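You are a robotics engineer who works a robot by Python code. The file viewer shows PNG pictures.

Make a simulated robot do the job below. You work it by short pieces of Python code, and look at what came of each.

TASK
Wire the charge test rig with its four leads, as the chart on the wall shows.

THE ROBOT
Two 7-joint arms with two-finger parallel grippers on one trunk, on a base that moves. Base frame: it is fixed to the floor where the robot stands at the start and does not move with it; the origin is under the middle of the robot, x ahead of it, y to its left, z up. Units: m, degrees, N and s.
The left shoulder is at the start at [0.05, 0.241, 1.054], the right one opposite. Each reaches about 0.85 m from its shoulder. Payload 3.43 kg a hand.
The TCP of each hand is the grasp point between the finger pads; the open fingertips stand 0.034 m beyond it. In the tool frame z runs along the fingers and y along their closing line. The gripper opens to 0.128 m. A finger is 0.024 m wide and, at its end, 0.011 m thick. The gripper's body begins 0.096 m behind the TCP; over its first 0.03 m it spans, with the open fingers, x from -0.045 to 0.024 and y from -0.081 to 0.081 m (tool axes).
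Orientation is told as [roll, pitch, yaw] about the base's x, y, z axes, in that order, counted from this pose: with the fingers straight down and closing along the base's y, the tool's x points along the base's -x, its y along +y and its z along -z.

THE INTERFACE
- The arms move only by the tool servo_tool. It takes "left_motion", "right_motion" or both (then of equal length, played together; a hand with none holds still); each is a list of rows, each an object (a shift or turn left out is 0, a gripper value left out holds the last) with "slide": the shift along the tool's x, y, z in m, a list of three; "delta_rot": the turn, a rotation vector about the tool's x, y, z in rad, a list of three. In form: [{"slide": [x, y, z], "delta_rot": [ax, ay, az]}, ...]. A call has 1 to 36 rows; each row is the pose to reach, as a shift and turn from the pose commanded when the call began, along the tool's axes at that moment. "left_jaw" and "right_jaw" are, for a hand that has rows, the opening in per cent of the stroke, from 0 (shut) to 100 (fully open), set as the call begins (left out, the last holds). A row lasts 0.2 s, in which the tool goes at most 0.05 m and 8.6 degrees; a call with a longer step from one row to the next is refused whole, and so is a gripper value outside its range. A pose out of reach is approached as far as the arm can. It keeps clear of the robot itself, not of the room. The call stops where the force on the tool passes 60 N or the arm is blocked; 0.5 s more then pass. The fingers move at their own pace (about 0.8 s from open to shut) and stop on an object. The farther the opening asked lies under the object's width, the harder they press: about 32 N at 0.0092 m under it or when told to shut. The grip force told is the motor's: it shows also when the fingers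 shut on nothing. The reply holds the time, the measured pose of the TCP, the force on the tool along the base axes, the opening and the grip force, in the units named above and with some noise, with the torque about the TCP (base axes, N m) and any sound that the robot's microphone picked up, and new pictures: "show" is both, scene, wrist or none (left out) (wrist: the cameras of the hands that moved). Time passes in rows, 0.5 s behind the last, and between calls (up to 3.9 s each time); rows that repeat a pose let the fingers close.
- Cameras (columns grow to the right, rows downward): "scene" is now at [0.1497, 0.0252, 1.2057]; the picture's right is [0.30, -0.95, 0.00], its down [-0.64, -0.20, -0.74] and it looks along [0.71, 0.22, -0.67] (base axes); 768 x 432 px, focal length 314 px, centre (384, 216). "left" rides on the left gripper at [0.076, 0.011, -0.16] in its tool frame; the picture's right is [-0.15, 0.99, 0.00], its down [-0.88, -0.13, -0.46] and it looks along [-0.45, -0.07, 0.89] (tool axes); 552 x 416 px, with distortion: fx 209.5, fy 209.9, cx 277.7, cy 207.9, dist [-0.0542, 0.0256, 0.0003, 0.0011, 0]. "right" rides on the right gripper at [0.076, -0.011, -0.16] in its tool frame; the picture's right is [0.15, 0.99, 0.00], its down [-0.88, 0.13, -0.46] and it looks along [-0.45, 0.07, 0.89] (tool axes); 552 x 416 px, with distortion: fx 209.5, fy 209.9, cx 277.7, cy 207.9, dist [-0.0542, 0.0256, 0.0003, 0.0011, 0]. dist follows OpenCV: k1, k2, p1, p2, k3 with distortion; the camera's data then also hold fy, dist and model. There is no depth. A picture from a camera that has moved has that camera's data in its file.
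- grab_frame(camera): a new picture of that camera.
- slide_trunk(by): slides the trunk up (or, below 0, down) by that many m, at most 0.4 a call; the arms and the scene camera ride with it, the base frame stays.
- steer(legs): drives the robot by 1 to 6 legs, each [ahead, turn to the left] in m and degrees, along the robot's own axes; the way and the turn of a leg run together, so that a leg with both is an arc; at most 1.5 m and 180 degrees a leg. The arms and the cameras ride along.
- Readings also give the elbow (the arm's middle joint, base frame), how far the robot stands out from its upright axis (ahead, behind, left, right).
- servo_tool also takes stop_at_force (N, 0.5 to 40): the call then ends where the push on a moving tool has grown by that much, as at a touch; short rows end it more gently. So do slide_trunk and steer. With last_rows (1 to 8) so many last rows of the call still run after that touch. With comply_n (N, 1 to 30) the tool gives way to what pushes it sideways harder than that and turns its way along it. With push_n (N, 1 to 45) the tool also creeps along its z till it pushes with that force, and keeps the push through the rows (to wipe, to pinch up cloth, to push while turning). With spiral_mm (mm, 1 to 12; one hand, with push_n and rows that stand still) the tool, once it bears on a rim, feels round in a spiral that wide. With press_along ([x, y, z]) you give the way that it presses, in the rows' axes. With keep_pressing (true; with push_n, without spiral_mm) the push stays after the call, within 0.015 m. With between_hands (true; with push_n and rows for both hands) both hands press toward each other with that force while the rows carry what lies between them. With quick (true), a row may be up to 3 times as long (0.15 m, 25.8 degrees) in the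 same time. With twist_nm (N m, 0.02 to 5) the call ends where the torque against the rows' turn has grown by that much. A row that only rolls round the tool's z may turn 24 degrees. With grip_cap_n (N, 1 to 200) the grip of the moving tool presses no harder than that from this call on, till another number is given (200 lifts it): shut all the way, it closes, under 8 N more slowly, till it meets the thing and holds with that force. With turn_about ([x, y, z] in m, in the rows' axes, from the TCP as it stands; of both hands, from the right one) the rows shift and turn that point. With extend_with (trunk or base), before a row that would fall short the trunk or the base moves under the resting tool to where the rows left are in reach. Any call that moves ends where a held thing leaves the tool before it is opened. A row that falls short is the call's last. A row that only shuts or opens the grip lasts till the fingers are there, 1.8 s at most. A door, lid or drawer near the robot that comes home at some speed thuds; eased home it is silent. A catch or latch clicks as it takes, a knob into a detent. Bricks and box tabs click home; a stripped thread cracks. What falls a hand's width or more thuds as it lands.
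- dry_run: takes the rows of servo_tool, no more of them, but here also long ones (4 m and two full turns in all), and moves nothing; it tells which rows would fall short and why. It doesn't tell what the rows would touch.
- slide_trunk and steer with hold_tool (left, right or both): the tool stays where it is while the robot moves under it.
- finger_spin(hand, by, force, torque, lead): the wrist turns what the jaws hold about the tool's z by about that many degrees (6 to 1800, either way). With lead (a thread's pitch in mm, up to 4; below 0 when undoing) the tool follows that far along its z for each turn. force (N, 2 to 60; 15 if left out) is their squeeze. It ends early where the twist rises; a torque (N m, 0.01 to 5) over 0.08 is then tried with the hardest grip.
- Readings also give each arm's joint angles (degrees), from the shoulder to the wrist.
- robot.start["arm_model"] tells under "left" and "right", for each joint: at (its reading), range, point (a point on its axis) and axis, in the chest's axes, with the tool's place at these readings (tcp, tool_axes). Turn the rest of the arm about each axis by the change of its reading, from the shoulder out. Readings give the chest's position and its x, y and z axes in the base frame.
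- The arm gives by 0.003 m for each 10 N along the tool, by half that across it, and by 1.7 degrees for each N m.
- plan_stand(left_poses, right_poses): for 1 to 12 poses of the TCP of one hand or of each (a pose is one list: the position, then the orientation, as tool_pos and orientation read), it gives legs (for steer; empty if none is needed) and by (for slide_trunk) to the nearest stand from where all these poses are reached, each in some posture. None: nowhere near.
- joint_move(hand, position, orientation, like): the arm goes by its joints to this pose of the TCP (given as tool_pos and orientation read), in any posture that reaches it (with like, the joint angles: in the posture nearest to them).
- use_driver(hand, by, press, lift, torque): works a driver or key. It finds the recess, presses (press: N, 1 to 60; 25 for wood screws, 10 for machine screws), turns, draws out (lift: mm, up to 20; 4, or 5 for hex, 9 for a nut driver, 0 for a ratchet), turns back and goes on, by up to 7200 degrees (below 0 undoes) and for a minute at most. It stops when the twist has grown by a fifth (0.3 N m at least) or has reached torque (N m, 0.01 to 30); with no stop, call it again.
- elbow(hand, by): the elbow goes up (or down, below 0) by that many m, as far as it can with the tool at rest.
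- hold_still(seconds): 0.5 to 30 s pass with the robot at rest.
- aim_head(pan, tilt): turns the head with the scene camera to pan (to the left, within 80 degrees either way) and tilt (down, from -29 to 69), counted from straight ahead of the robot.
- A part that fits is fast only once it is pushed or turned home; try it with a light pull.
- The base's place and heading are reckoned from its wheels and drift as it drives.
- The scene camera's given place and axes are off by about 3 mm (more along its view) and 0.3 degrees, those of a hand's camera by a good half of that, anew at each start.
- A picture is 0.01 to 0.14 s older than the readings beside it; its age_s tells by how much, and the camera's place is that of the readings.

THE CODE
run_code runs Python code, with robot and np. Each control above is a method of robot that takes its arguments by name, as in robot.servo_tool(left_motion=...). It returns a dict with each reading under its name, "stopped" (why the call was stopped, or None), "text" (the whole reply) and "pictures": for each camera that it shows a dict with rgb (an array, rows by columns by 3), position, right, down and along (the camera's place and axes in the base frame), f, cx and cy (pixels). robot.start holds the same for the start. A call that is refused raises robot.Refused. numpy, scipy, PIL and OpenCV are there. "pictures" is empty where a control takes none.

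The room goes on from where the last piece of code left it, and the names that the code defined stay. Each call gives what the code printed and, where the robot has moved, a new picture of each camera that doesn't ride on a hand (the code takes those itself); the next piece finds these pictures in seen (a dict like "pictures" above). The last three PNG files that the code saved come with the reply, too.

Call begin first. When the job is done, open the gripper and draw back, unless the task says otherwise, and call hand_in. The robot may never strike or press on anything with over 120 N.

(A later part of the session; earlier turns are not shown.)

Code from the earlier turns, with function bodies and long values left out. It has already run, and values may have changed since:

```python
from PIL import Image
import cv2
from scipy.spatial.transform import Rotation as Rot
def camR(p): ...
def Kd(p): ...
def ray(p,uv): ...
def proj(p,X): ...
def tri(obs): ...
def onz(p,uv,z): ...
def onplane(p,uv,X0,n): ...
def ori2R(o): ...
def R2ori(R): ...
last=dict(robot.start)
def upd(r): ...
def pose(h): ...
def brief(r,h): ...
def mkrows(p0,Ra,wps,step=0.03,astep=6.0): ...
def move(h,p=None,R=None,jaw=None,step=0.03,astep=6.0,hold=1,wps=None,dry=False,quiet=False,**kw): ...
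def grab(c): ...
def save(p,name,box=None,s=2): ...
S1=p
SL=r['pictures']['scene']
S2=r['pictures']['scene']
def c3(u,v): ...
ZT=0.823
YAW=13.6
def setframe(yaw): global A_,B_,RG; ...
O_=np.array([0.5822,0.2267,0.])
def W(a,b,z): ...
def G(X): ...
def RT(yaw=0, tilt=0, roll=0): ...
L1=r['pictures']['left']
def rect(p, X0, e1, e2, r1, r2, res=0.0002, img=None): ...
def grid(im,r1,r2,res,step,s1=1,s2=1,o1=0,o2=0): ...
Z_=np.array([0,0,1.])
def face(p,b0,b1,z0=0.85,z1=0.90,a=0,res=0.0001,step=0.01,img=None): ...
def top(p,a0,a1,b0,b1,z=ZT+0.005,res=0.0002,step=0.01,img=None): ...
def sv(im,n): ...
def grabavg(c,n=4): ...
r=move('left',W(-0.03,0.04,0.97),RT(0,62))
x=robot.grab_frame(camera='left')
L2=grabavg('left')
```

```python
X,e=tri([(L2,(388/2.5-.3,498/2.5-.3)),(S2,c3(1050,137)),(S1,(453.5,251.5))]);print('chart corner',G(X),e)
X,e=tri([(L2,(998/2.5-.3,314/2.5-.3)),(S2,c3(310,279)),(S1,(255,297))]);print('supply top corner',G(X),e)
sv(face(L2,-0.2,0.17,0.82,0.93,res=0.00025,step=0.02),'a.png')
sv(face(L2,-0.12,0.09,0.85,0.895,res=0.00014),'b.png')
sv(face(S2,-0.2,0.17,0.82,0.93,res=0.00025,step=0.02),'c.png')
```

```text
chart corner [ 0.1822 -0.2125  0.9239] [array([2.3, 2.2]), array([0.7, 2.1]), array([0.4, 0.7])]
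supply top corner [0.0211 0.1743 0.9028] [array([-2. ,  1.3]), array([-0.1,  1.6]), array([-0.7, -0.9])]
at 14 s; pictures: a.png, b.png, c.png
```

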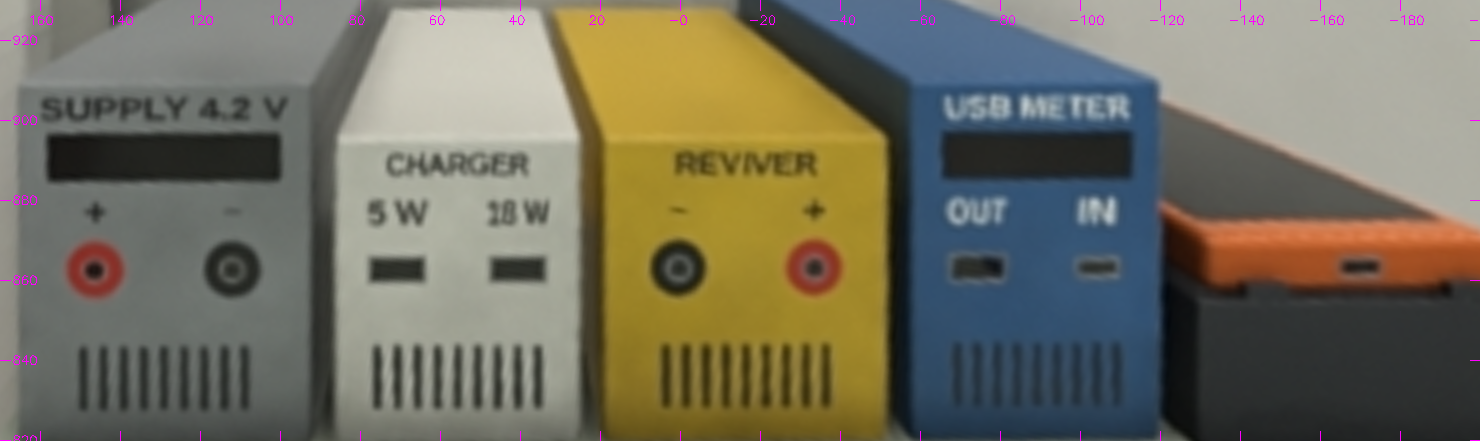

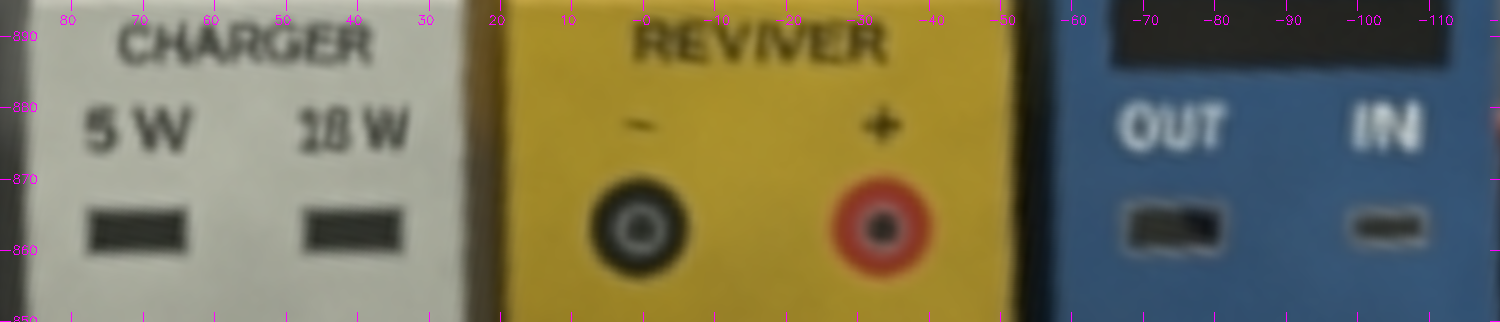

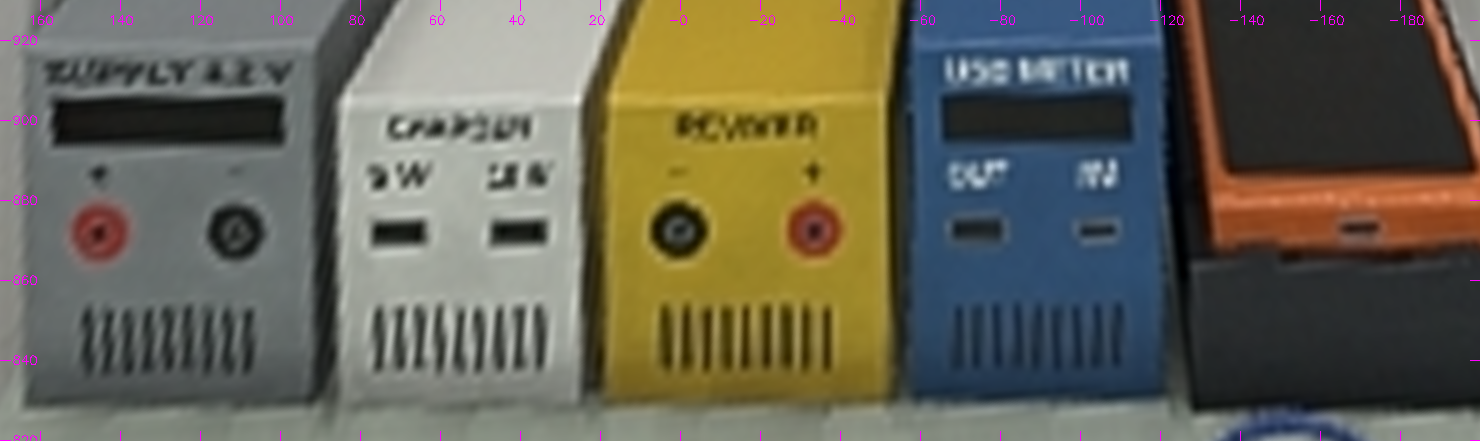

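```python
views={'L1':L1,'L2':L2}
def shot(name,h='left',n=3):
    q=grabavg(h,n);q['tool']=pose(h);q['j']=list(last[h+'_joint angles']);views[name]=q;return q
L2['tool']=pose('left')
r=move('left',W(0.045,0.03,0.965),RT(0,75),stop_at_force=None) if False else move('left',W(0.045,0.03,0.965),RT(0,75),step=0.015)
q=shot('L3');print(G(q['position']),last['left_joint angles'])
save(q,'a.png',s=2.5)
im=face(q,-0.05,0.09,0.845,0.885,res=0.0001)
sv(np.clip(255*(im/255.)**0.5,0,255).astype(np.uint8),'b.png')
```

```text
t 15.1 left pos [0.6204, 0.2671, 0.9654] ori [-0.2, -74.5, 14.0] F [-0.3, -0.1, -0.3] T [0.01, 0.01, 0.02] w 0.128 gf 0.1 stop None
   > left joints allow a turn about the tool's z of: [120.0, -240.0]
[-0.1293  0.0395  0.9323] [-54.0, 140.9, 40.2, 117.6, -158.7, 69.6, -59.7]
at 15 s; pictures: scene, a.png, b.png
```

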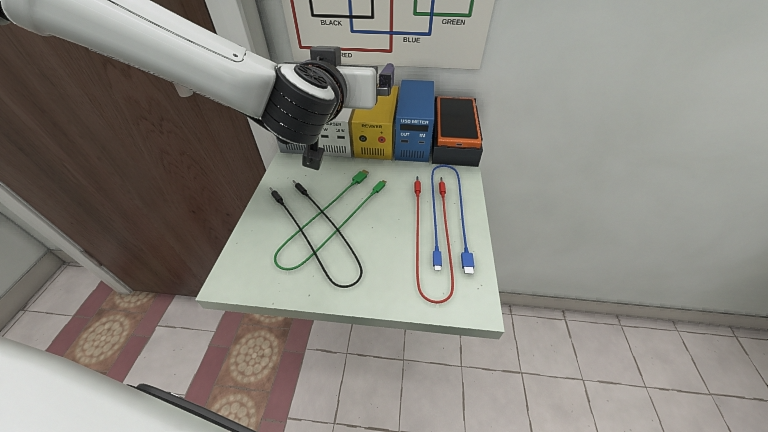

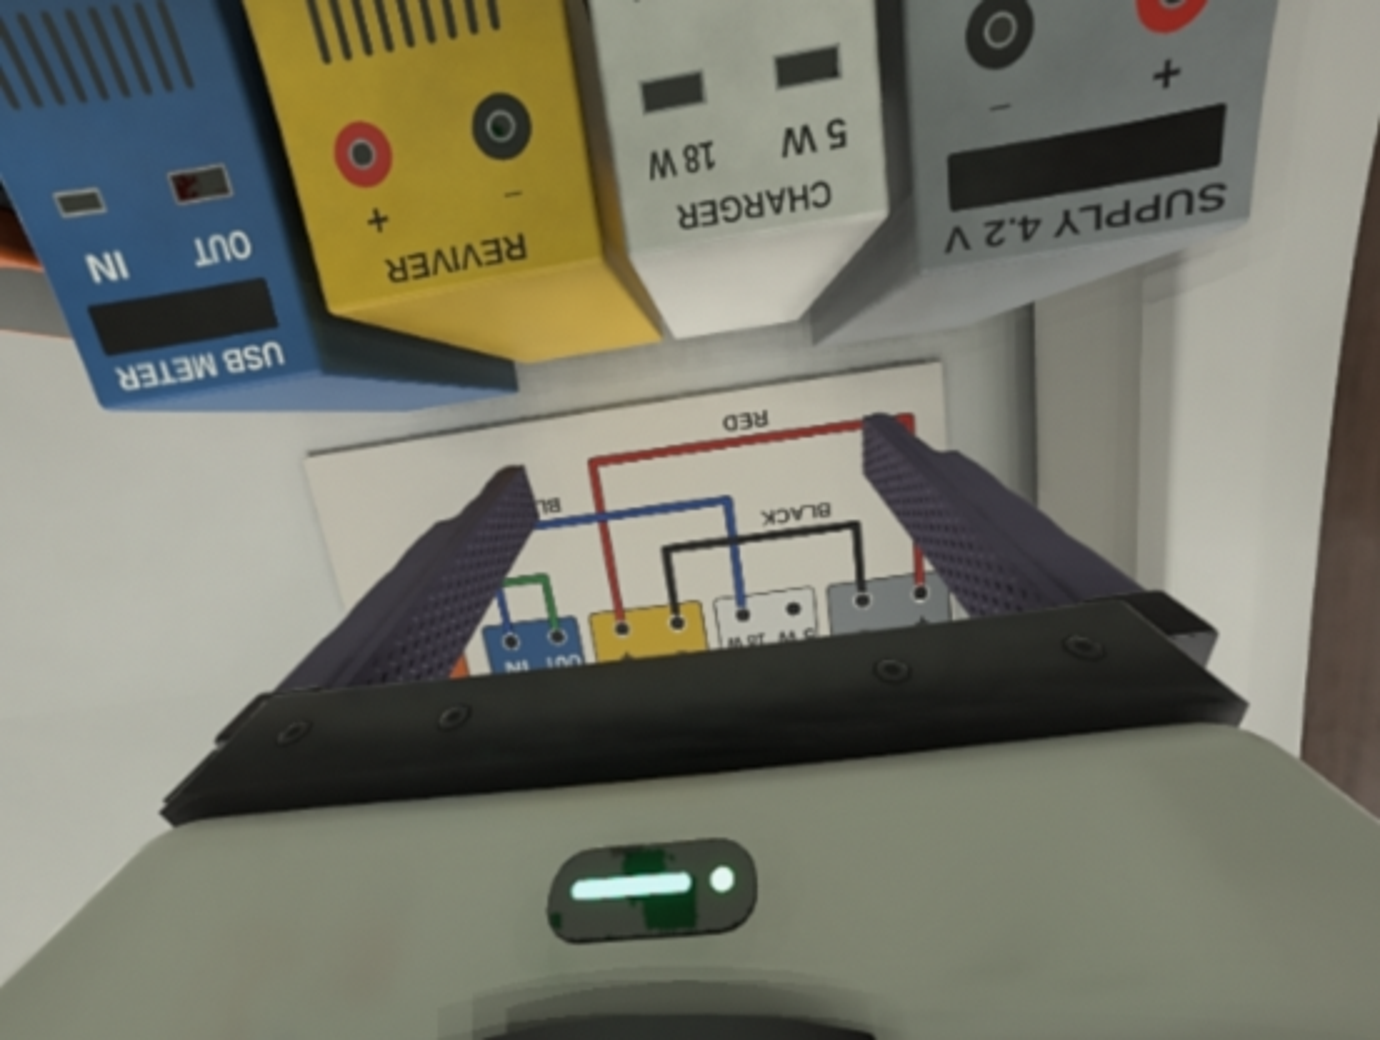

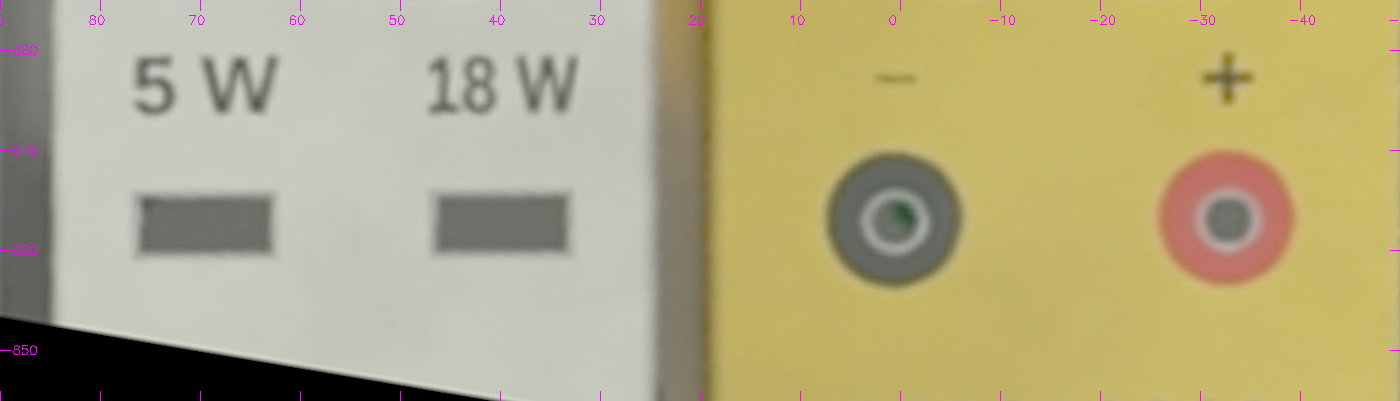

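```python
r=move('left',W(0.045,-0.10,0.965),RT(0,75),step=0.02);q=shot('L4');print(last['left_joint angles'])
im=face(q,-0.19,-0.05,0.845,0.885,res=0.0001);sv(np.clip(255*(im/255.)**0.5,0,255).astype(np.uint8),'a.png')
r=move('left',W(-0.05,-0.10,0.96),RT(0,45),step=0.02);q=shot('L5');print(last['left_joint angles'])
r=move('left',W(-0.05,-0.10,0.91),RT(0,0),step=0.02);q=shot('L6');print(last['left_joint angles'])
save(q,'b.png',s=2.5)
r=move('left',W(-0.05,0.0,0.91),RT(0,0),step=0.02);q=shot('L7');print(last['left_joint angles'])
r=move('left',W(-0.05,0.11,0.91),RT(0,0),step=0.02);q=shot('L8');print(last['left_joint angles'],last['left_elbow'],last['chest position'])
save(q,'c.png',s=2.5)
```

```text
t 16.3 left pos [0.6327, 0.1989, 0.9665] ori [-0.3, -75.1, 13.7] F [0.3, 0.1, 0.1] T [0.0, 0.01, -0.01] w 0.128 gf 0.0 stop None
   > left hand out of reach, approached as far as the arm can: row 4 (row 4: joint 1, 2 at its end (1 is at the shoulder); short by 0.006 m and 0.0 degrees)
   > left joints allow a turn about the tool's z of: [100.0, -240.0]
[-66.0, 146.9, 56.2, 111.9, -156.6, 77.8, -66.6]
t 17.2 left pos [0.6073, 0.1752, 0.9649] ori [-1.0, -64.9, 14.3] F [-0.1, -0.3, 0.3] T [-0.01, 0.01, 0.03] w 0.128 gf 0.0 stop None
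   > left hand out of reach, approached as far as the arm can: row 3 (row 3: joint 1, 2 at its end (1 is at the shoulder); short by 0.019 m and 5.0 degrees)
   > left joints allow a turn about the tool's z of: [90.0, -240.0]
[-66.7, 146.7, 65.0, 113.5, -142.9, 79.8, -74.4]
t 18.1 left pos [0.5942, 0.1637, 0.9521] ori [-0.5, -50.3, 13.3] F [0.2, 0.4, 0.7] T [0.02, 0.02, 0.0] w 0.128 gf 0.1 stop None
   > left hand out of reach, approached as far as the arm can: row 3 (row 3: joint 1, 2 at its end (1 is at the shoulder); short by 0.006 m and 3.0 degrees)
   > left joints allow a turn about the tool's z of: [80.0, -250.0]
[-66.7, 146.7, 71.1, 108.7, -124.7, 77.7, -85.3]
t 20.4 left pos [0.5326, 0.2136, 0.9114] ori [-0.1, 0.0, 13.4] F [0.5, -0.4, -0.2] T [0.01, -0.03, 0.02] w 0.128 gf 0.1 stop None
   > left joints allow a turn about the tool's z of: [40.0, -290.0]
[-64.0, 146.5, 65.5, 80.2, -67.1, 84.8, -125.6]
t 22.0 left pos [0.5083, 0.3241, 0.9089] ori [-0.3, -0.3, 13.8] F [0.0, 0.0, 0.2] T [-0.01, -0.04, 0.0] w 0.128 gf 0.0 stop None
   > left joints allow a turn about the tool's z of: [30.0, -320.0]
[-54.6, 133.1, 53.2, 85.7, -65.7, 83.0, -136.6] [0.2414, 0.456, 1.1716] [0.0009, -0.0001, 1.0523]
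at 22 s; pictures: scene, a.png, b.png, c.png
```

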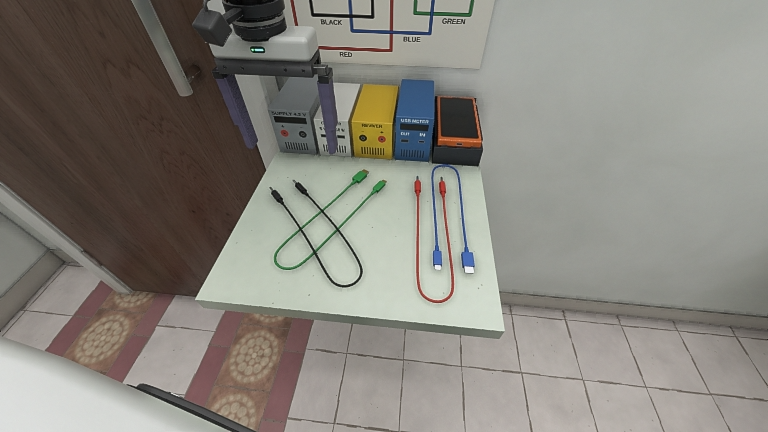

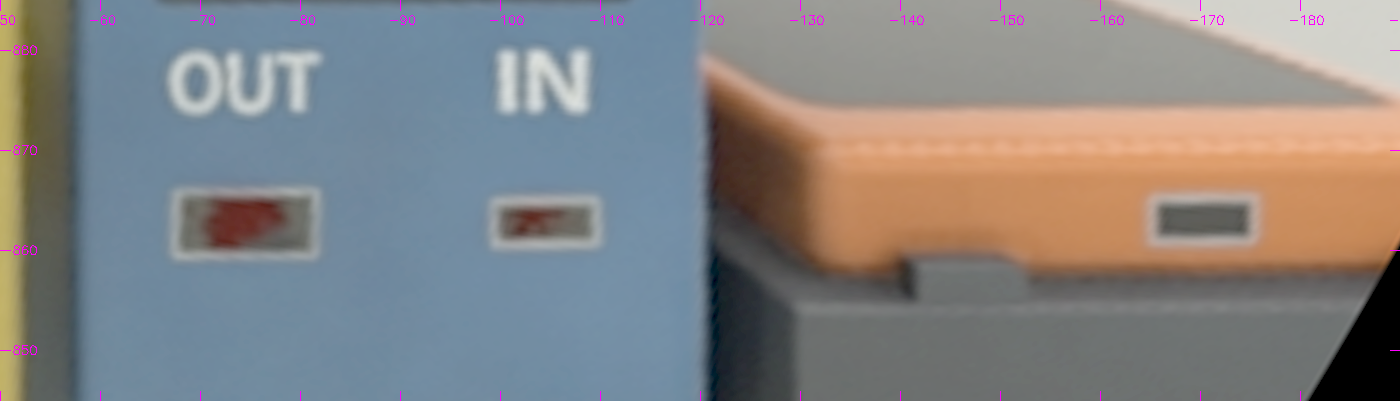

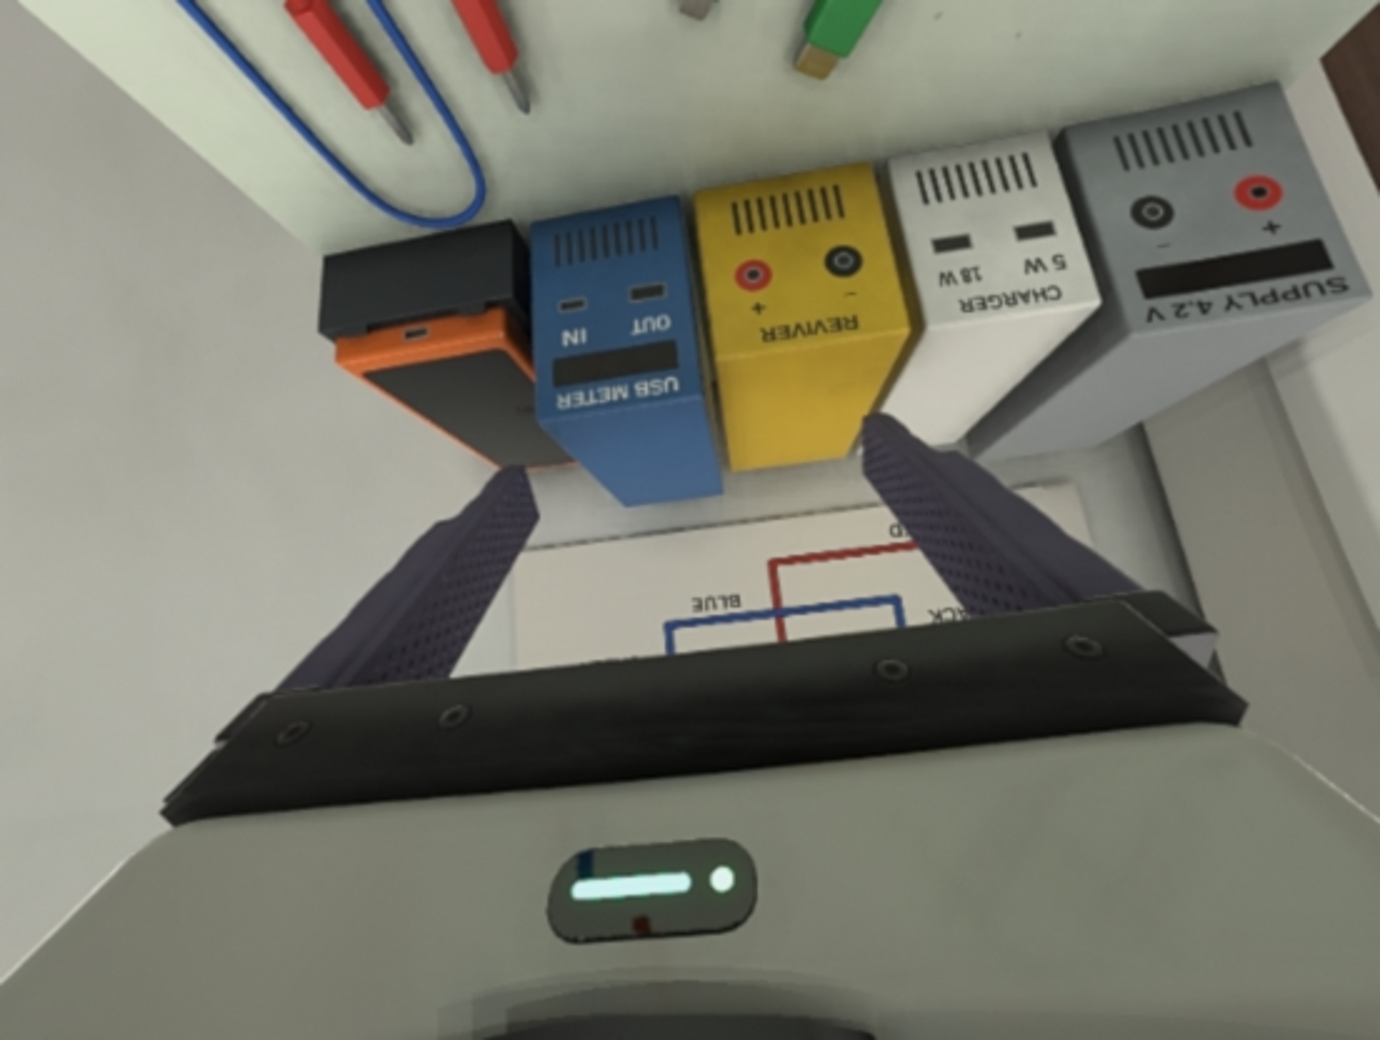

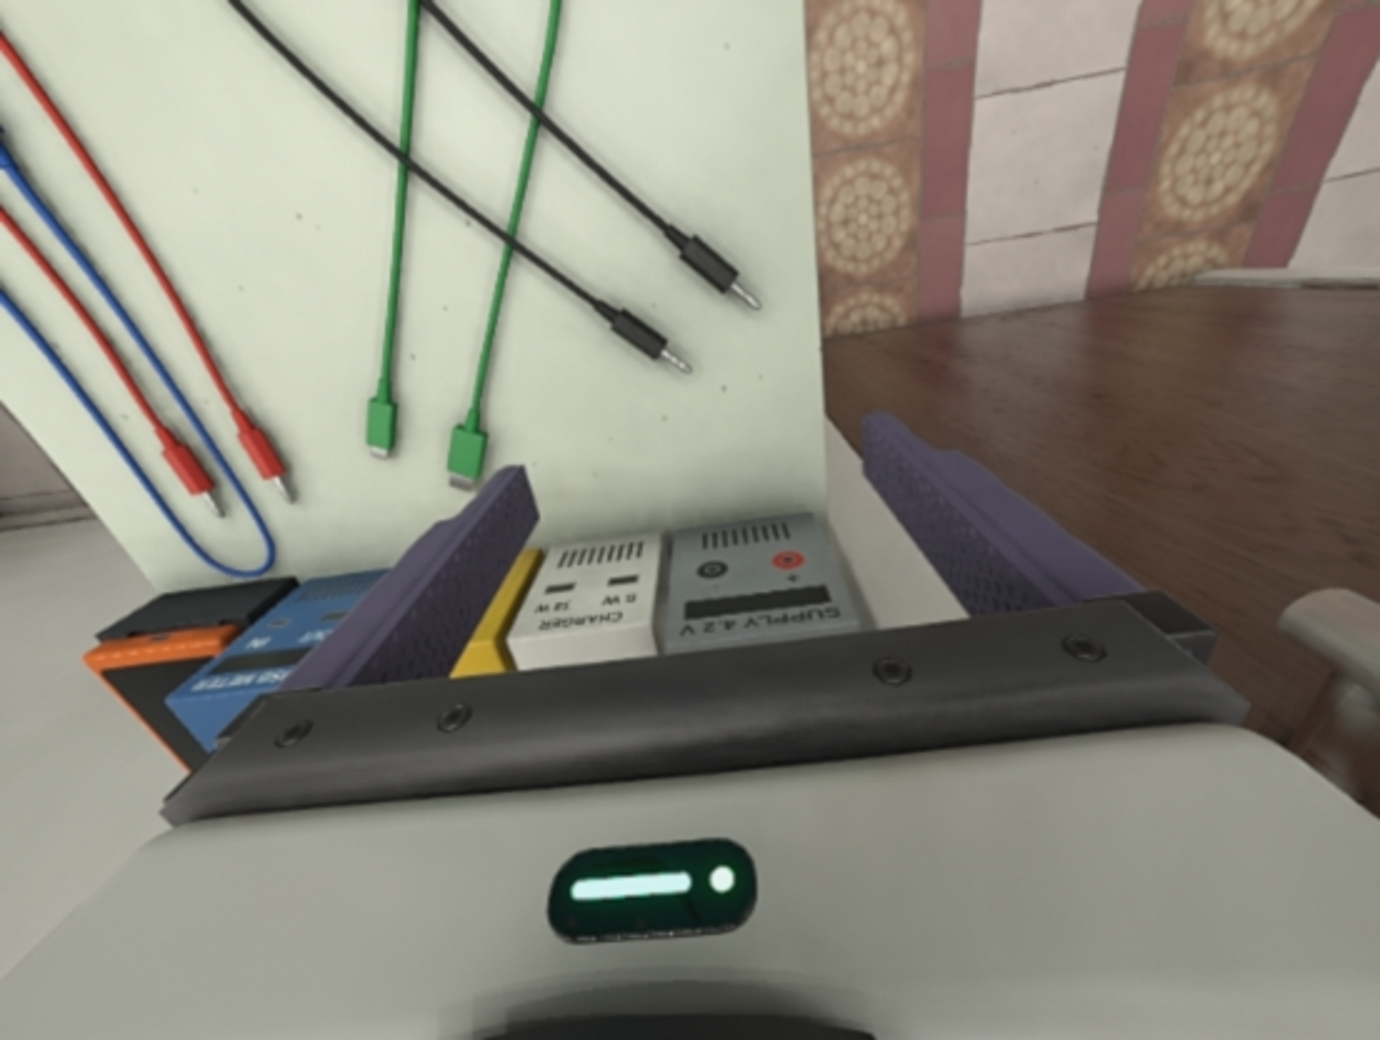

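```python
from scipy.optimize import least_squares
SK0=dict(sp=0.1462,sm=0.112,c5=0.0697,c18=0.0398,rm=0.0005,rp=-0.0328,out=-0.0746,inn=-0.1046,ph=-0.1703)
REFV=dict(sp='L2',sm='L2',c5='L3',c18='L3',rm='L3',rp='L3',out='L4',inn='L4',ph='L4')
RES=0.0002
def patch(p,X,hw,hh): return rect(p,X,-B_,-Z_,(-hw,hw+RES/2),(-hh,hh+RES/2),RES)
def symcentre(p,X):
    # centre by point symmetry
    X=X.copy()
    for it in range(3):
        big=patch(p,X,0.0115,0.0105).astype(np.float32)
        t=patch(p,X,0.0085,0.0075 ).astype(np.float32)[::-1,::-1].copy()
        d=match(big,t)[0]/2
        X=X-B_*d[0]*RES-Z_*d[1]*RES
    return X
def match(big,t):
    m=cv2.matchTemplate(big,t,cv2.TM_CCOEFF_NORMED)
    j,i=np.unravel_index(m.argmax(),m.shape);s=m.max();di=dj=0
    if 0<i<m.shape[1]-1: di=(m[j,i-1]-m[j,i+1])/(2*(m[j,i-1]-2*s+m[j,i+1]))
    if 0<j<m.shape[0]-1: dj=(m[j-1,i]-m[j+1,i])/(2*(m[j-1,i]-2*s+m[j+1,i]))
    return np.array([i+di-(m.shape[1]-1)/2,j+dj-(m.shape[0]-1)/2]),s
TPL={}
for n,b in SK0.items():
    p=views[REFV[n]];X=symcentre(p,W(0,b,0.863));print(n,G(X))
    TPL[n]=cv2.GaussianBlur(patch(p,X,0.010,0.008).astype(np.float32),(0,0),2.0)
def findsock(p,n,X0,sr=0.007,srz=0.014):
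    uv=proj(p,X0)
    H,Wd=p['rgb'].shape[:2]
    if not(8<uv[0]<Wd-8 and 8<uv[1]<H-8): return None,0
    big=patch(p,X0,0.010+sr,0.008+srz).astype(np.float32)
    d,s=match(big,TPL[n]);X=X0-B_*d[0]*RES-Z_*d[1]*RES
    return X,s
obs=[]
for vn,p in list(views.items())+[('S2',S2),('S1',S1),('SL',SL)]:
    out=[]
    for n,b in SK0.items():
        X,s=findsock(p,n,W(0,b,0.863))
        if X is not None and s>0.8:
            g=G(X);out.append('%s %.1f %.1f (%.2f)'%(n,(g[1]-b)*1e3,(g[2]-.863)*1e3,s));obs.append((vn,n,proj(p,X),s))
    print(vn,' | '.join(out))
sv(top(S2,-0.33,0.02,-0.24,0.19,res=0.0004,step=0.02),'a.png')
```

```text
sp [0.     0.1464 0.8626]
sm [-0.      0.112   0.8627]
c5 [0.     0.0695 0.8625]
c18 [-0.      0.0399  0.8627]
rm [0.     0.0006 0.863 ]
rp [ 0.     -0.0327  0.8631]
out [ 0.     -0.0745  0.8627]
inn [-0.     -0.1044  0.8628]
ph [ 0.     -0.1703  0.8631]
L1 sm -1.2 1.5 (0.98) | c5 -0.1 1.4 (0.97) | c18 -0.3 1.6 (0.97) | rm -0.9 2.0 (0.95) | rp -1.7 1.9 (0.91) | ph -0.8 2.2 (0.93)
L2 sp 0.2 -0.4 (1.00) | sm 0.0 -0.3 (1.00) | c5 1.1 -0.4 (0.99) | c18 0.8 -0.3 (1.00) | rm 0.0 0.0 (0.98) | rp -0.7 0.1 (0.98) | out 0.0 0.2 (0.93) | inn 0.3 0.2 (0.95) | ph 0.3 0.4 (0.98)
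L3 c5 -0.2 -0.5 (1.00) | c18 0.1 -0.3 (1.00) | rm 0.1 -0.0 (0.99) | rp 0.1 0.1 (0.99) | out 1.5 0.2 (0.91) | inn 2.6 0.3 (0.93)
L4 rm 0.2 -0.6 (0.98) | rp -0.6 -0.4 (0.97) | out 0.1 -0.3 (0.99) | inn 0.2 -0.2 (0.98) | ph 0.0 0.1 (1.00)
L5 sm -0.7 -1.9 (0.98) | c5 0.3 -2.1 (1.00) | c18 -0.2 -2.0 (1.00) | rm -1.4 -1.8 (0.99) | rp -2.2 -1.8 (0.99) | out -1.7 -1.8 (0.94) | inn -1.8 -1.7 (0.95) | ph -2.3 -1.7 (0.99)
L6 sp 0.6 -1.5 (0.99) | sm 0.3 -1.3 (0.99) | c5 1.2 -1.5 (0.99) | c18 0.8 -1.4 (1.00) | rm -0.4 -1.1 (0.98) | rp -1.3 -1.1 (0.98) | out -0.7 -1.2 (0.95) | inn -0.8 -1.1 (0.94) | ph -1.3 -0.9 (0.98)
L7 c5 0.0 5.5 (0.97) | c18 0.0 5.8 (0.98) | rm -0.5 6.6 (0.96) | rp -1.0 6.8 (0.92) | out 0.3 6.8 (0.90)
L8 sp -2.6 4.1 (0.96) | sm -2.3 4.6 (0.98) | c5 -0.9 4.7 (0.97) | c18 -0.8 5.2 (0.97) | ph 4.1 8.4 (0.90)
S2 sp -1.0 8.8 (0.94) | sm -0.8 8.9 (0.99) | c5 0.7 8.9 (0.98) | c18 0.6 9.0 (0.98) | rm -0.1 9.5 (0.95) | rp -0.7 9.5 (0.91) | out 0.4 9.6 (0.92) | inn 0.3 9.4 (0.90) | ph 0.5 9.8 (0.94)
S1 sp -0.2 6.7 (0.94) | sm -0.3 6.8 (0.99) | c5 1.1 6.6 (0.97) | c18 0.8 6.9 (0.98) | rm -0.1 7.1 (0.94) | rp -0.8 7.2 (0.91) | out 0.3 7.2 (0.92) | inn 0.3 7.5 (0.88) | ph -0.4 7.2 (0.93)
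SL sp -2.3 7.9 (0.95) | sm -2.3 8.1 (0.99) | c5 -1.0 7.9 (0.98) | c18 -1.1 8.0 (0.98) | rm -1.9 8.2 (0.96) | rp -2.6 8.2 (0.95) | out -1.8 8.2 (0.93) | inn -1.8 8.2 (0.93)
at 22 s; pictures: a.png
```

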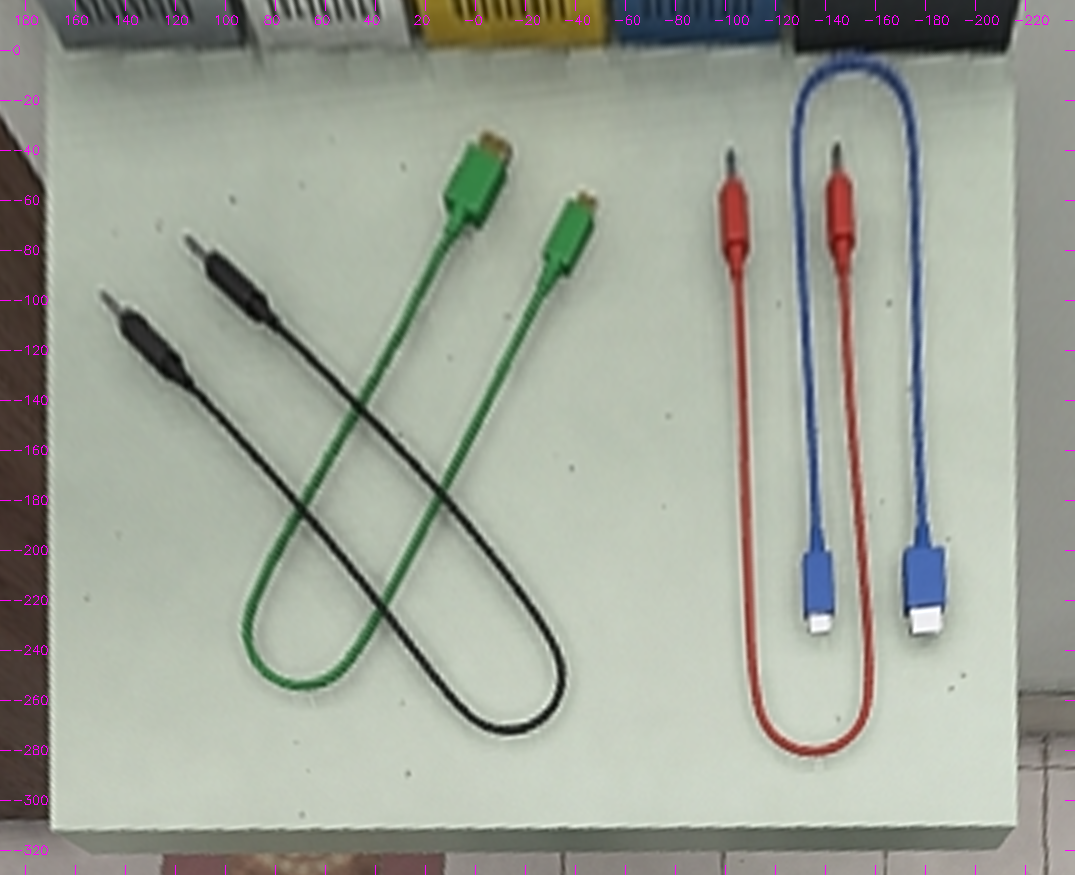

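```python
def adj(p,x):
    # x: shift (cam axes) and rotation (cam axes)
    q=dict(p);Rc=camR(p);q['position']=p['position']+Rc@x[:3];Rn=Rc@Rot.from_rotvec(x[3:6]).as_matrix()
    q['right'],q['down'],q['along']=Rn[:,0],Rn[:,1],Rn[:,2];return q
names=list(SK0)
def ba(obs,views,x0,prior=True,perview=(0.0005,0.002)):
    vn=sorted({o[0] for o in obs})
    def f(x):
        he=x[:6];Ps=x[6:6+27].reshape(9,3);pv=x[33:].reshape(-1,6);res=[]
        for i,v in enumerate(vn):
            q=adj(adj(views[v],he),pv[i]);oo=[o for o in obs if o[0]==v]
            uv=np.atleast_2d(proj(q,np.array([Ps[names.index(o[1])] for o in oo])))
            res+=list(((uv-np.array([o[2] for o in oo]))/0.15).ravel())
        res+=list(he[:3]/0.002)+list(he[3:]/0.0035)
        res+=list((pv[:,:3]/perview[0]).ravel())+list((pv[:,3:]/perview[1]).ravel())
        return np.array(res)
    x=np.r_[np.zeros(6),np.array(x0).ravel(),np.zeros(6*len(vn))]
    s=least_squares(f,x,x_scale=1e-3);return s,vn
ol=[o for o in obs if o[0][0]=='L']
s,vn=ba(ol,views,[W(0,SK0[n],0.863) for n in names])
print('cost',s.cost,len(s.fun));print('he',s.x[:3]*1e3,np.degrees(s.x[3:6]))
sd=np.sqrt(np.diag(np.linalg.inv(s.jac.T@s.jac)));print('sd',sd[:3]*1e3,np.degrees(sd[3:6]),sd[6:9]*1e3)
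for n,X in zip(names,s.x[6:33].reshape(9,3)): print(n,G(X))
for v,x in zip(vn,s.x[33:].reshape(-1,6)): print(v,x[:3]*1e3,np.degrees(x[3:]))
for v,p in views.items():
    if 'tool' in p:
        t,R=p['tool'];print(v,R.T@(p['position']-t),Rot.from_matrix(R.T@camR(p)).as_rotvec(degrees=True))
```

```text
cost 26.739507005166836 160
he [0.6023 1.4211 4.1466] [-0.0851 -0.0643  0.1263]
sd [1.9769 0.6367 0.6152] [0.1757 0.0852 0.1047] [0.8342 2.0614 0.8883]
sp [0.0028 0.1443 0.8652]
sm [0.0031 0.1105 0.8651]
c5 [0.0031 0.0696 0.8649]
c18 [0.0033 0.0397 0.8648]
rm [ 0.004  -0.0002  0.8645]
rp [ 0.0042 -0.0341  0.8644]
out [ 0.0041 -0.0752  0.8644]
inn [ 0.0046 -0.1053  0.864 ]
ph [ 0.0048 -0.1715  0.8639]
L1 [ 0.2484  0.0604 -0.1577] [-0.0244  0.033  -0.0494]
L2 [-0.5733 -0.4084  0.7225] [ 0.0076 -0.1117 -0.0233]
L3 [-0.1302  0.6767 -1.4859] [ 0.0466 -0.139   0.0167]
L4 [-1.0058 -0.7236  0.5743] [ 0.043  -0.0571  0.0865]
L5 [0.6926 0.3603 0.4725] [-0.1053  0.0984 -0.0074]
L6 [ 0.0387  0.6932 -0.0512] [-0.1201  0.0707 -0.0638]
L7 [ 0.0712 -0.3905  0.3894] [ 0.0881  0.0014 -0.0437]
L8 [ 0.6967 -0.1798 -0.2046] [0.0368 0.0832 0.1257]
L2 [ 0.0776  0.0106 -0.1604] [-20.0566 -23.2242  96.3696]
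L3 [ 0.0789  0.0099 -0.1607] [-20.2894 -23.3527  96.4208]
L4 [ 0.0773  0.0111 -0.1591] [-20.0853 -23.3106  96.2848]
L5 [ 0.0785  0.009  -0.1603] [-19.8567 -23.3033  96.4007]
L6 [ 0.0775  0.0095 -0.1592] [-20.1218 -23.2506  96.3578]
L7 [ 0.0766  0.0105 -0.1577] [-19.9943 -23.3679  96.3658]
L8 [ 0.0769  0.0088 -0.1582] [-19.8575 -23.1327  96.3978]
at 22 s; pictures: none, as the robot has not moved
```

```python
CT={'left':(np.array([0.0775,0.010,-0.1595]),Rot.from_rotvec([-20.05,-23.28,96.37],degrees=True).as_matrix())}
def fromtool(p,h='left'):
    q=dict(p);t,R=p['tool'];c,Rc=CT[h];q['position']=t+R@c;Rn=R@Rc
    q['right'],q['down'],q['along']=Rn[:,0],Rn[:,1],Rn[:,2];return q
def adj2(p,x):
    q=adj(p,x[:6]);q['f']=p['f']*(1+x[6]);q['fy']=p.get('fy',p['f'])*(1+x[6]);q['cx']=p['cx']+x[7]*200;q['cy']=p['cy']+x[8]*200;return q
def ba2(obs,views,x0,perview=(0.0003,0.001),pr=(0.005,0.005,0.02,0.01)):
    vn=sorted({o[0] for o in obs})
    def f(x):
        he=x[:9];Ps=x[9:9+27].reshape(9,3);pv=x[36:].reshape(-1,6);res=[]
        for i,v in enumerate(vn):
            q=adj(adj2(views[v],he),pv[i]);oo=[o for o in obs if o[0]==v]
            uv=np.atleast_2d(proj(q,np.array([Ps[names.index(o[1])] for o in oo])))
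            res+=list(((uv-np.array([o[2] for o in oo]))/0.1).ravel())
        res+=list(he[:3]/pr[0])+list(he[3:6]/pr[1])+[he[6]/pr[2],he[7]/pr[3],he[8]/pr[3]]
        res+=list((pv[:,:3]/perview[0]).ravel())+list((pv[:,3:]/perview[1]).ravel())
        return np.array(res)
    x=np.r_[np.zeros(9),np.array(x0).ravel(),np.zeros(6*len(vn))]
    s=least_squares(f,x,x_scale=1e-3)
    print('cost',s.cost,len(s.fun),'he',s.x[:3]*1e3,np.degrees(s.x[3:6]),s.x[6],s.x[7:9]*200)
    for n,X in zip(names,s.x[9:36].reshape(9,3)): print(' ',n,G(X),end='')
    print()
    for v,x in zip(vn,s.x[36:].reshape(-1,6)): print(v,np.round(x[:3]*1e3,2),np.round(np.degrees(x[3:]),2))
    return s
o2=[o for o in ol if o[0]!='L1'];x0=[W(0,SK0[n],0.863) for n in names]
sA=ba2(o2,views,x0)
sB=ba2(o2,{k:fromtool(v) for k,v in views.items() if 'tool' in v},x0)
for i in range(4):
    r=upd(robot.hold_still(seconds=0.5));q=grab('left');print(r['left_tool_pos'],r['left_orientation'],q['position'],q['along'])
```

```text
cost 60.34220151501018 145 he [1.0727 1.5982 2.6294] [-0.2423 -0.1187  0.2091] 0.008312231130509959 [-1.1764  1.0696]
  sp [0.0029 0.1456 0.8654]  sm [0.0031 0.1118 0.8652]  c5 [0.0032 0.071  0.8649]  c18 [0.0034 0.0412 0.8648]  rm [0.004  0.0013 0.8645]  rp [ 0.0042 -0.0326  0.8643]  out [ 0.0041 -0.0736  0.8642]  inn [ 0.0046 -0.1037  0.8639]  ph [ 0.0046 -0.1698  0.8636]
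L2 [-0.67 -0.33  0.34] [ 0.01 -0.13 -0.04]
L3 [-0.01  0.51 -1.22] [ 0.03 -0.07  0.01]
L4 [-0.76 -0.92  0.76] [ 0.03 -0.01  0.08]
L5 [0.87 0.31 0.39] [-0.07  0.08 -0.02]
L6 [ 0.04  0.75 -0.35] [-0.08  0.06 -0.07]
L7 [ 0.04 -0.35  0.19] [ 0.05 -0.   -0.05]
L8 [ 0.51  0.03 -0.1 ] [0.   0.08 0.1 ]
cost 66.56081598922314 145 he [3.0644 1.9188 4.7376] [-0.1761 -0.1595  0.2679] 0.003603229893823217 [-0.4255 -0.7642]
  sp [0.0049 0.1466 0.8674]  sm [0.0051 0.1129 0.8672]  c5 [0.0052 0.0721 0.8669]  c18 [0.0054 0.0423 0.8667]  rm [0.0059 0.0024 0.8665]  rp [ 0.0061 -0.0316  0.8663]  out [ 0.0059 -0.0726  0.8662]  inn [ 0.0063 -0.1027  0.8658]  ph [ 0.0067 -0.1691  0.8653]
L2 [-0.02 -0.3   0.22] [ 0.01 -0.06 -0.02]
L3 [-0.08  0.4  -1.7 ] [ 0.06 -0.09  0.02]
L4 [-0.05 -0.74  1.55] [-0.03  0.08  0.08]
L5 [-0.17 -0.01 -0.17] [ 0.   -0.08 -0.06]
L6 [0.02 0.96 0.  ] [-0.12  0.08 -0.08]
L7 [ 0.41 -0.15  0.13] [ 0.02  0.05 -0.04]
L8 [-0.1  -0.16 -0.02] [0.04 0.03 0.12]
[0.5083, 0.324, 0.9092] [-0.2, -0.3, 13.9] [0.4306 0.3145 1.0669] [ 0.4567  0.0395 -0.8887]
[0.5084, 0.3239, 0.9091] [-0.2, -0.3, 13.8] [0.4307 0.3144 1.0668] [ 0.4566  0.0394 -0.8888]
[0.5083, 0.3239, 0.9091] [-0.2, -0.3, 13.8] [0.4307 0.3144 1.0668] [ 0.4566  0.0394 -0.8888]
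[0.5083, 0.3239, 0.9091] [-0.2, -0.3, 13.8] [0.4306 0.3144 1.0668] [ 0.4566  0.0394 -0.8887]
at 24 s; pictures: scene
```

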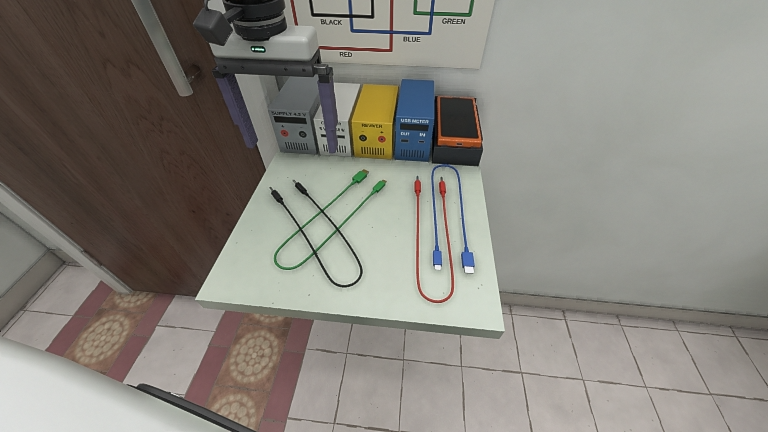

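```python
AM=robot.start['arm_model']
def fk(h,j,chest=None):
    m=AM[h];Rm=np.eye(3);t=np.zeros(3);pts=[]
    for i in range(7):
        ax=np.array(m['axis'][i]);ax/=np.linalg.norm(ax);p=np.array(m['point'][i])
        pts.append(Rm@p+t)
        Ri=Rot.from_rotvec(ax*np.radians(j[i]-m['at'][i])).as_matrix()
        t=t+Rm@(p-Ri@p);Rm=Rm@Ri
    pts.append(Rm@np.array(m['tcp'])+t);R=Rm@np.array(m['tool_axes']).T
    c=np.array(last['chest position']);Ca=np.array(last['chest axes']).T
    return np.array(pts)@Ca.T+c,Ca@R
class Short(Exception): pass
_move=move
def move(h,*a,ok=False,**kw):
    r=_move(h,*a,**kw)
    if not kw.get('dry') and not ok and ('out of reach' in r['text'] or (r['stopped'] and 'stop_at_force' not in kw)): raise Short(r['text'])
    return r
print('handle',[G(tri(o)[0]) for o in ([(L1,(1260/2.5,530/2.5)),(S2,c3(22,228)),(SL,(667/1.5,340/1.5))],[(views['L8'],(1312/2.5,615/2.5)),(S2,c3(22,228)),(L1,(1260/2.5,530/2.5))])])
r=move('left',wps=[(W(-0.12,0.11,1.0),RT()),(np.array([0.27,0.36,1.0]),ori2R([0,0,14]))])
r=upd(robot.slide_trunk(by=0.08));brief(r,'left');print(r['left_joint angles'],r['chest position'],r['stands out'])
j0=np.array(last['left_joint angles']);j1=j0.copy();j1[0]+=180;j1[1]=180-j1[1];j1[2]-=180
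for s_ in np.linspace(0,1,7):
    pts,R=fk('left',j0+(j1-j0)*s_);print(pts[3],pts[5],pts[7],R2ori(R))
print(j1)
```

```text
handle [array([-0.001 ,  0.2994,  0.9378]), array([0.0028, 0.3033, 0.9343])]
t 26.6 left pos [0.2704, 0.359, 0.9994] ori [0.2, 0.3, 14.0] F [0.9, 0.9, -0.2] T [0.0, 0.01, -0.02] w 0.128 gf 0.1 stop None
   > left joints allow a turn about the tool's z of: [50.0, -290.0]
t 28.1 left pos [0.269, 0.3591, 1.0806] ori [0.2, 0.7, 14.0] F [1.1, 0.6, -0.8] T [0.03, 0.0, -0.01] w 0.128 gf 0.0 stop None
[-20.5, 97.3, 58.2, 126.3, -59.6, 115.0, -118.0] [0.0004, -0.0009, 1.1341] [0.346, 0.28, 0.612, 0.56]
[0.08   0.5456 1.1831] [0.2729 0.358  1.3174] [0.2708 0.3581 1.0814] [ 0.1193  0.5033 13.9311]
[0.0619 0.5483 1.1722] [0.2649 0.3773 1.3134] [0.2637 0.3688 1.0776] [-1.885   0.902  17.2615]
[0.0579 0.55   1.1564] [0.2629 0.389  1.3063] [0.2621 0.3685 1.0712] [-4.6861  1.7364 17.941 ]
[0.0662 0.5503 1.1462] [0.267  0.3888 1.3014] [0.2654 0.3606 1.0671] [-6.4813  2.2896 16.3303]
[0.0792 0.5492 1.1484] [0.273  0.3784 1.3024] [0.2703 0.352  1.0679] [-6.0935  2.1848 13.9456]
[0.0865 0.5474 1.1629] [0.276  0.3651 1.3088] [0.273  0.3497 1.0733] [-3.4835  1.5144 12.6736]
[0.08   0.5456 1.183 ] [0.273  0.358  1.3173] [0.2708 0.3581 1.0813] [ 0.1205  0.5029 13.9314]
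[ 159.5   82.7 -121.8  126.3  -59.6  115.  -118. ]
at 28 s; pictures: scene
```

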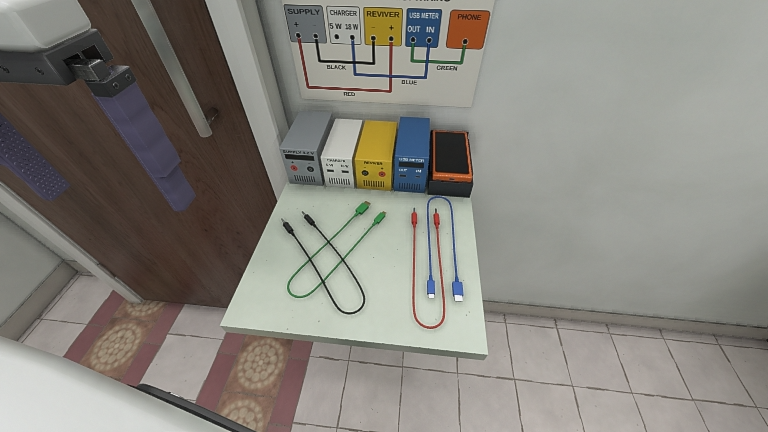

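```python
r=upd(robot.joint_move(hand='left',position=[0.27,0.34,1.06],orientation=[0,0,10],like=[150,75,-115,124,-58,110,-118]));brief(r,'left');print(r['left_joint angles'],r['left_elbow'])
r=move('right',[0.30,-0.30,1.08],ori2R([0,0,0]));print(r['right_joint angles'],r['stands out'])
r=upd(robot.steer(legs=[[0,45],[0.10,0],[0,-31.2]]));print(r['text'])
```

```text
t 33.8 left pos [0.2693, 0.3402, 1.0589] ori [-0.2, 0.0, 9.8] F [0.7, 0.1, 0.1] T [-0.01, -0.02, -0.02] w 0.128 gf 0.1 stop None
[135.5, 84.2, -100.5, 131.4, -62.1, 112.1, -117.8] [0.0861, 0.5471, 1.1721]
t 35.3 right pos [0.3008, -0.3008, 1.081] ori [-0.1, 0.0, 0.0] F [0.2, -0.4, -0.8] T [0.03, 0.0, 0.03] w 0.1277 gf 0.0 stop None
   > right joints allow a turn about the tool's z of: [300.0, -50.0]
[136.3, 71.7, -102.2, 125.8, -59.0, 107.1, -122.7] [0.348, 0.28, 0.611, 0.594]
time_s: 40.0
left_tool_pos: [0.2457, 0.4672, 1.0587]
left_orientation: [0.1, 0.1, 24.5]
left_ft_force: [0.4, 0.5, 0.1]
left_torque: [-0.01, -0.01, 0.02]
left_width: 0.128
left_finger_force: 0.0
left_joint angles: [135.2, 83.7, -100.1, 131.3, -61.9, 112.3, -117.3]
left_elbow: [0.0217, 0.6242, 1.173]
right_tool_pos: [0.4364, -0.1437, 1.0816]
right_orientation: [0.0, -0.1, 14.7]
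right_ft_force: [-0.2, 0.4, 0.0]
right_torque: [-0.02, -0.01, 0.02]
right_width: 0.1277
right_finger_force: 0.0
right_joint angles: [136.2, 71.8, -101.9, 125.9, -59.1, 107.1, -122.7]
right_elbow: [0.3317, -0.4092, 1.2184]
trunk travel left (down, up): [-0.31, 0.092]
robot x, y, heading: [0.0676, 0.0667, 14.6]
stands out: [0.348, 0.28, 0.61, 0.594]
chest position: [0.0697, 0.0702, 1.1388]
chest axes: [[0.9676, 0.2525, 0.0001], [-0.2525, 0.9676, -0.0002], [-0.0001, 0.0002, 1.0]]
head pan, tilt: [20.0, 48.0]
at 40 s; pictures: scene
```

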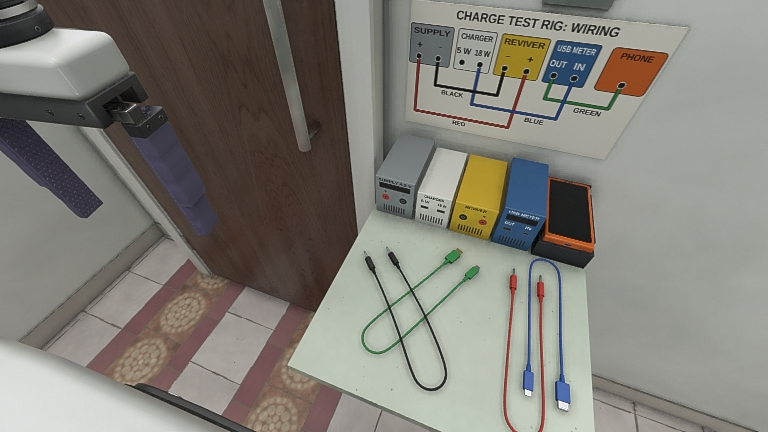

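```python
r=upd(robot.aim_head(pan=0,tilt=52));S3=grabavg('scene')
SK=dict(sp=0.1443,sm=0.1105,c5=0.0696,c18=0.0397,rm=-0.0002,rp=-0.0341,out=-0.0752,inn=-0.1053,ph=-0.1715)
def sockobs(p,vn,z=0.865,thr=0.85,sr=0.009,a=0.0,show=True):
    out=[];ob=[]
    for n,b in SK.items():
        X,s=findsock(p,n,W(a,b,z),sr=sr)
        if X is not None and s>thr:
            g=G(X);out.append('%s %.1f %.1f (%.2f)'%(n,(g[1]-b)*1e3,(g[2]-z)*1e3,s));ob.append((vn,n,proj(p,X),s))
    if show: print(vn,' | '.join(out))
    return ob
sockobs(S3,'S3',z=0.872)
print(G(S3['position']),G(last['chest position']))
sv(top(S3,-0.33,0.02,-0.24,0.19,res=0.0004,step=0.02),'a.png')
move('left',W(-0.06,0.08,0.96),RT(0,40),dry=True)
```

```text
S3 sp 0.6 0.3 (0.93) | sm 0.4 0.5 (0.98) | c5 0.5 0.5 (0.97) | c18 0.4 0.7 (0.97) | rm 0.3 1.5 (0.93) | rp 0.4 1.4 (0.88) | out 0.9 1.6 (0.90) | inn 0.9 1.7 (0.86) | ph 1.7 2.4 (0.93)
[-0.3897 -0.0293  1.2764] [-0.5349 -0.0318  1.1388]
every row is in reach
at 41 s; pictures: scene, a.png
```

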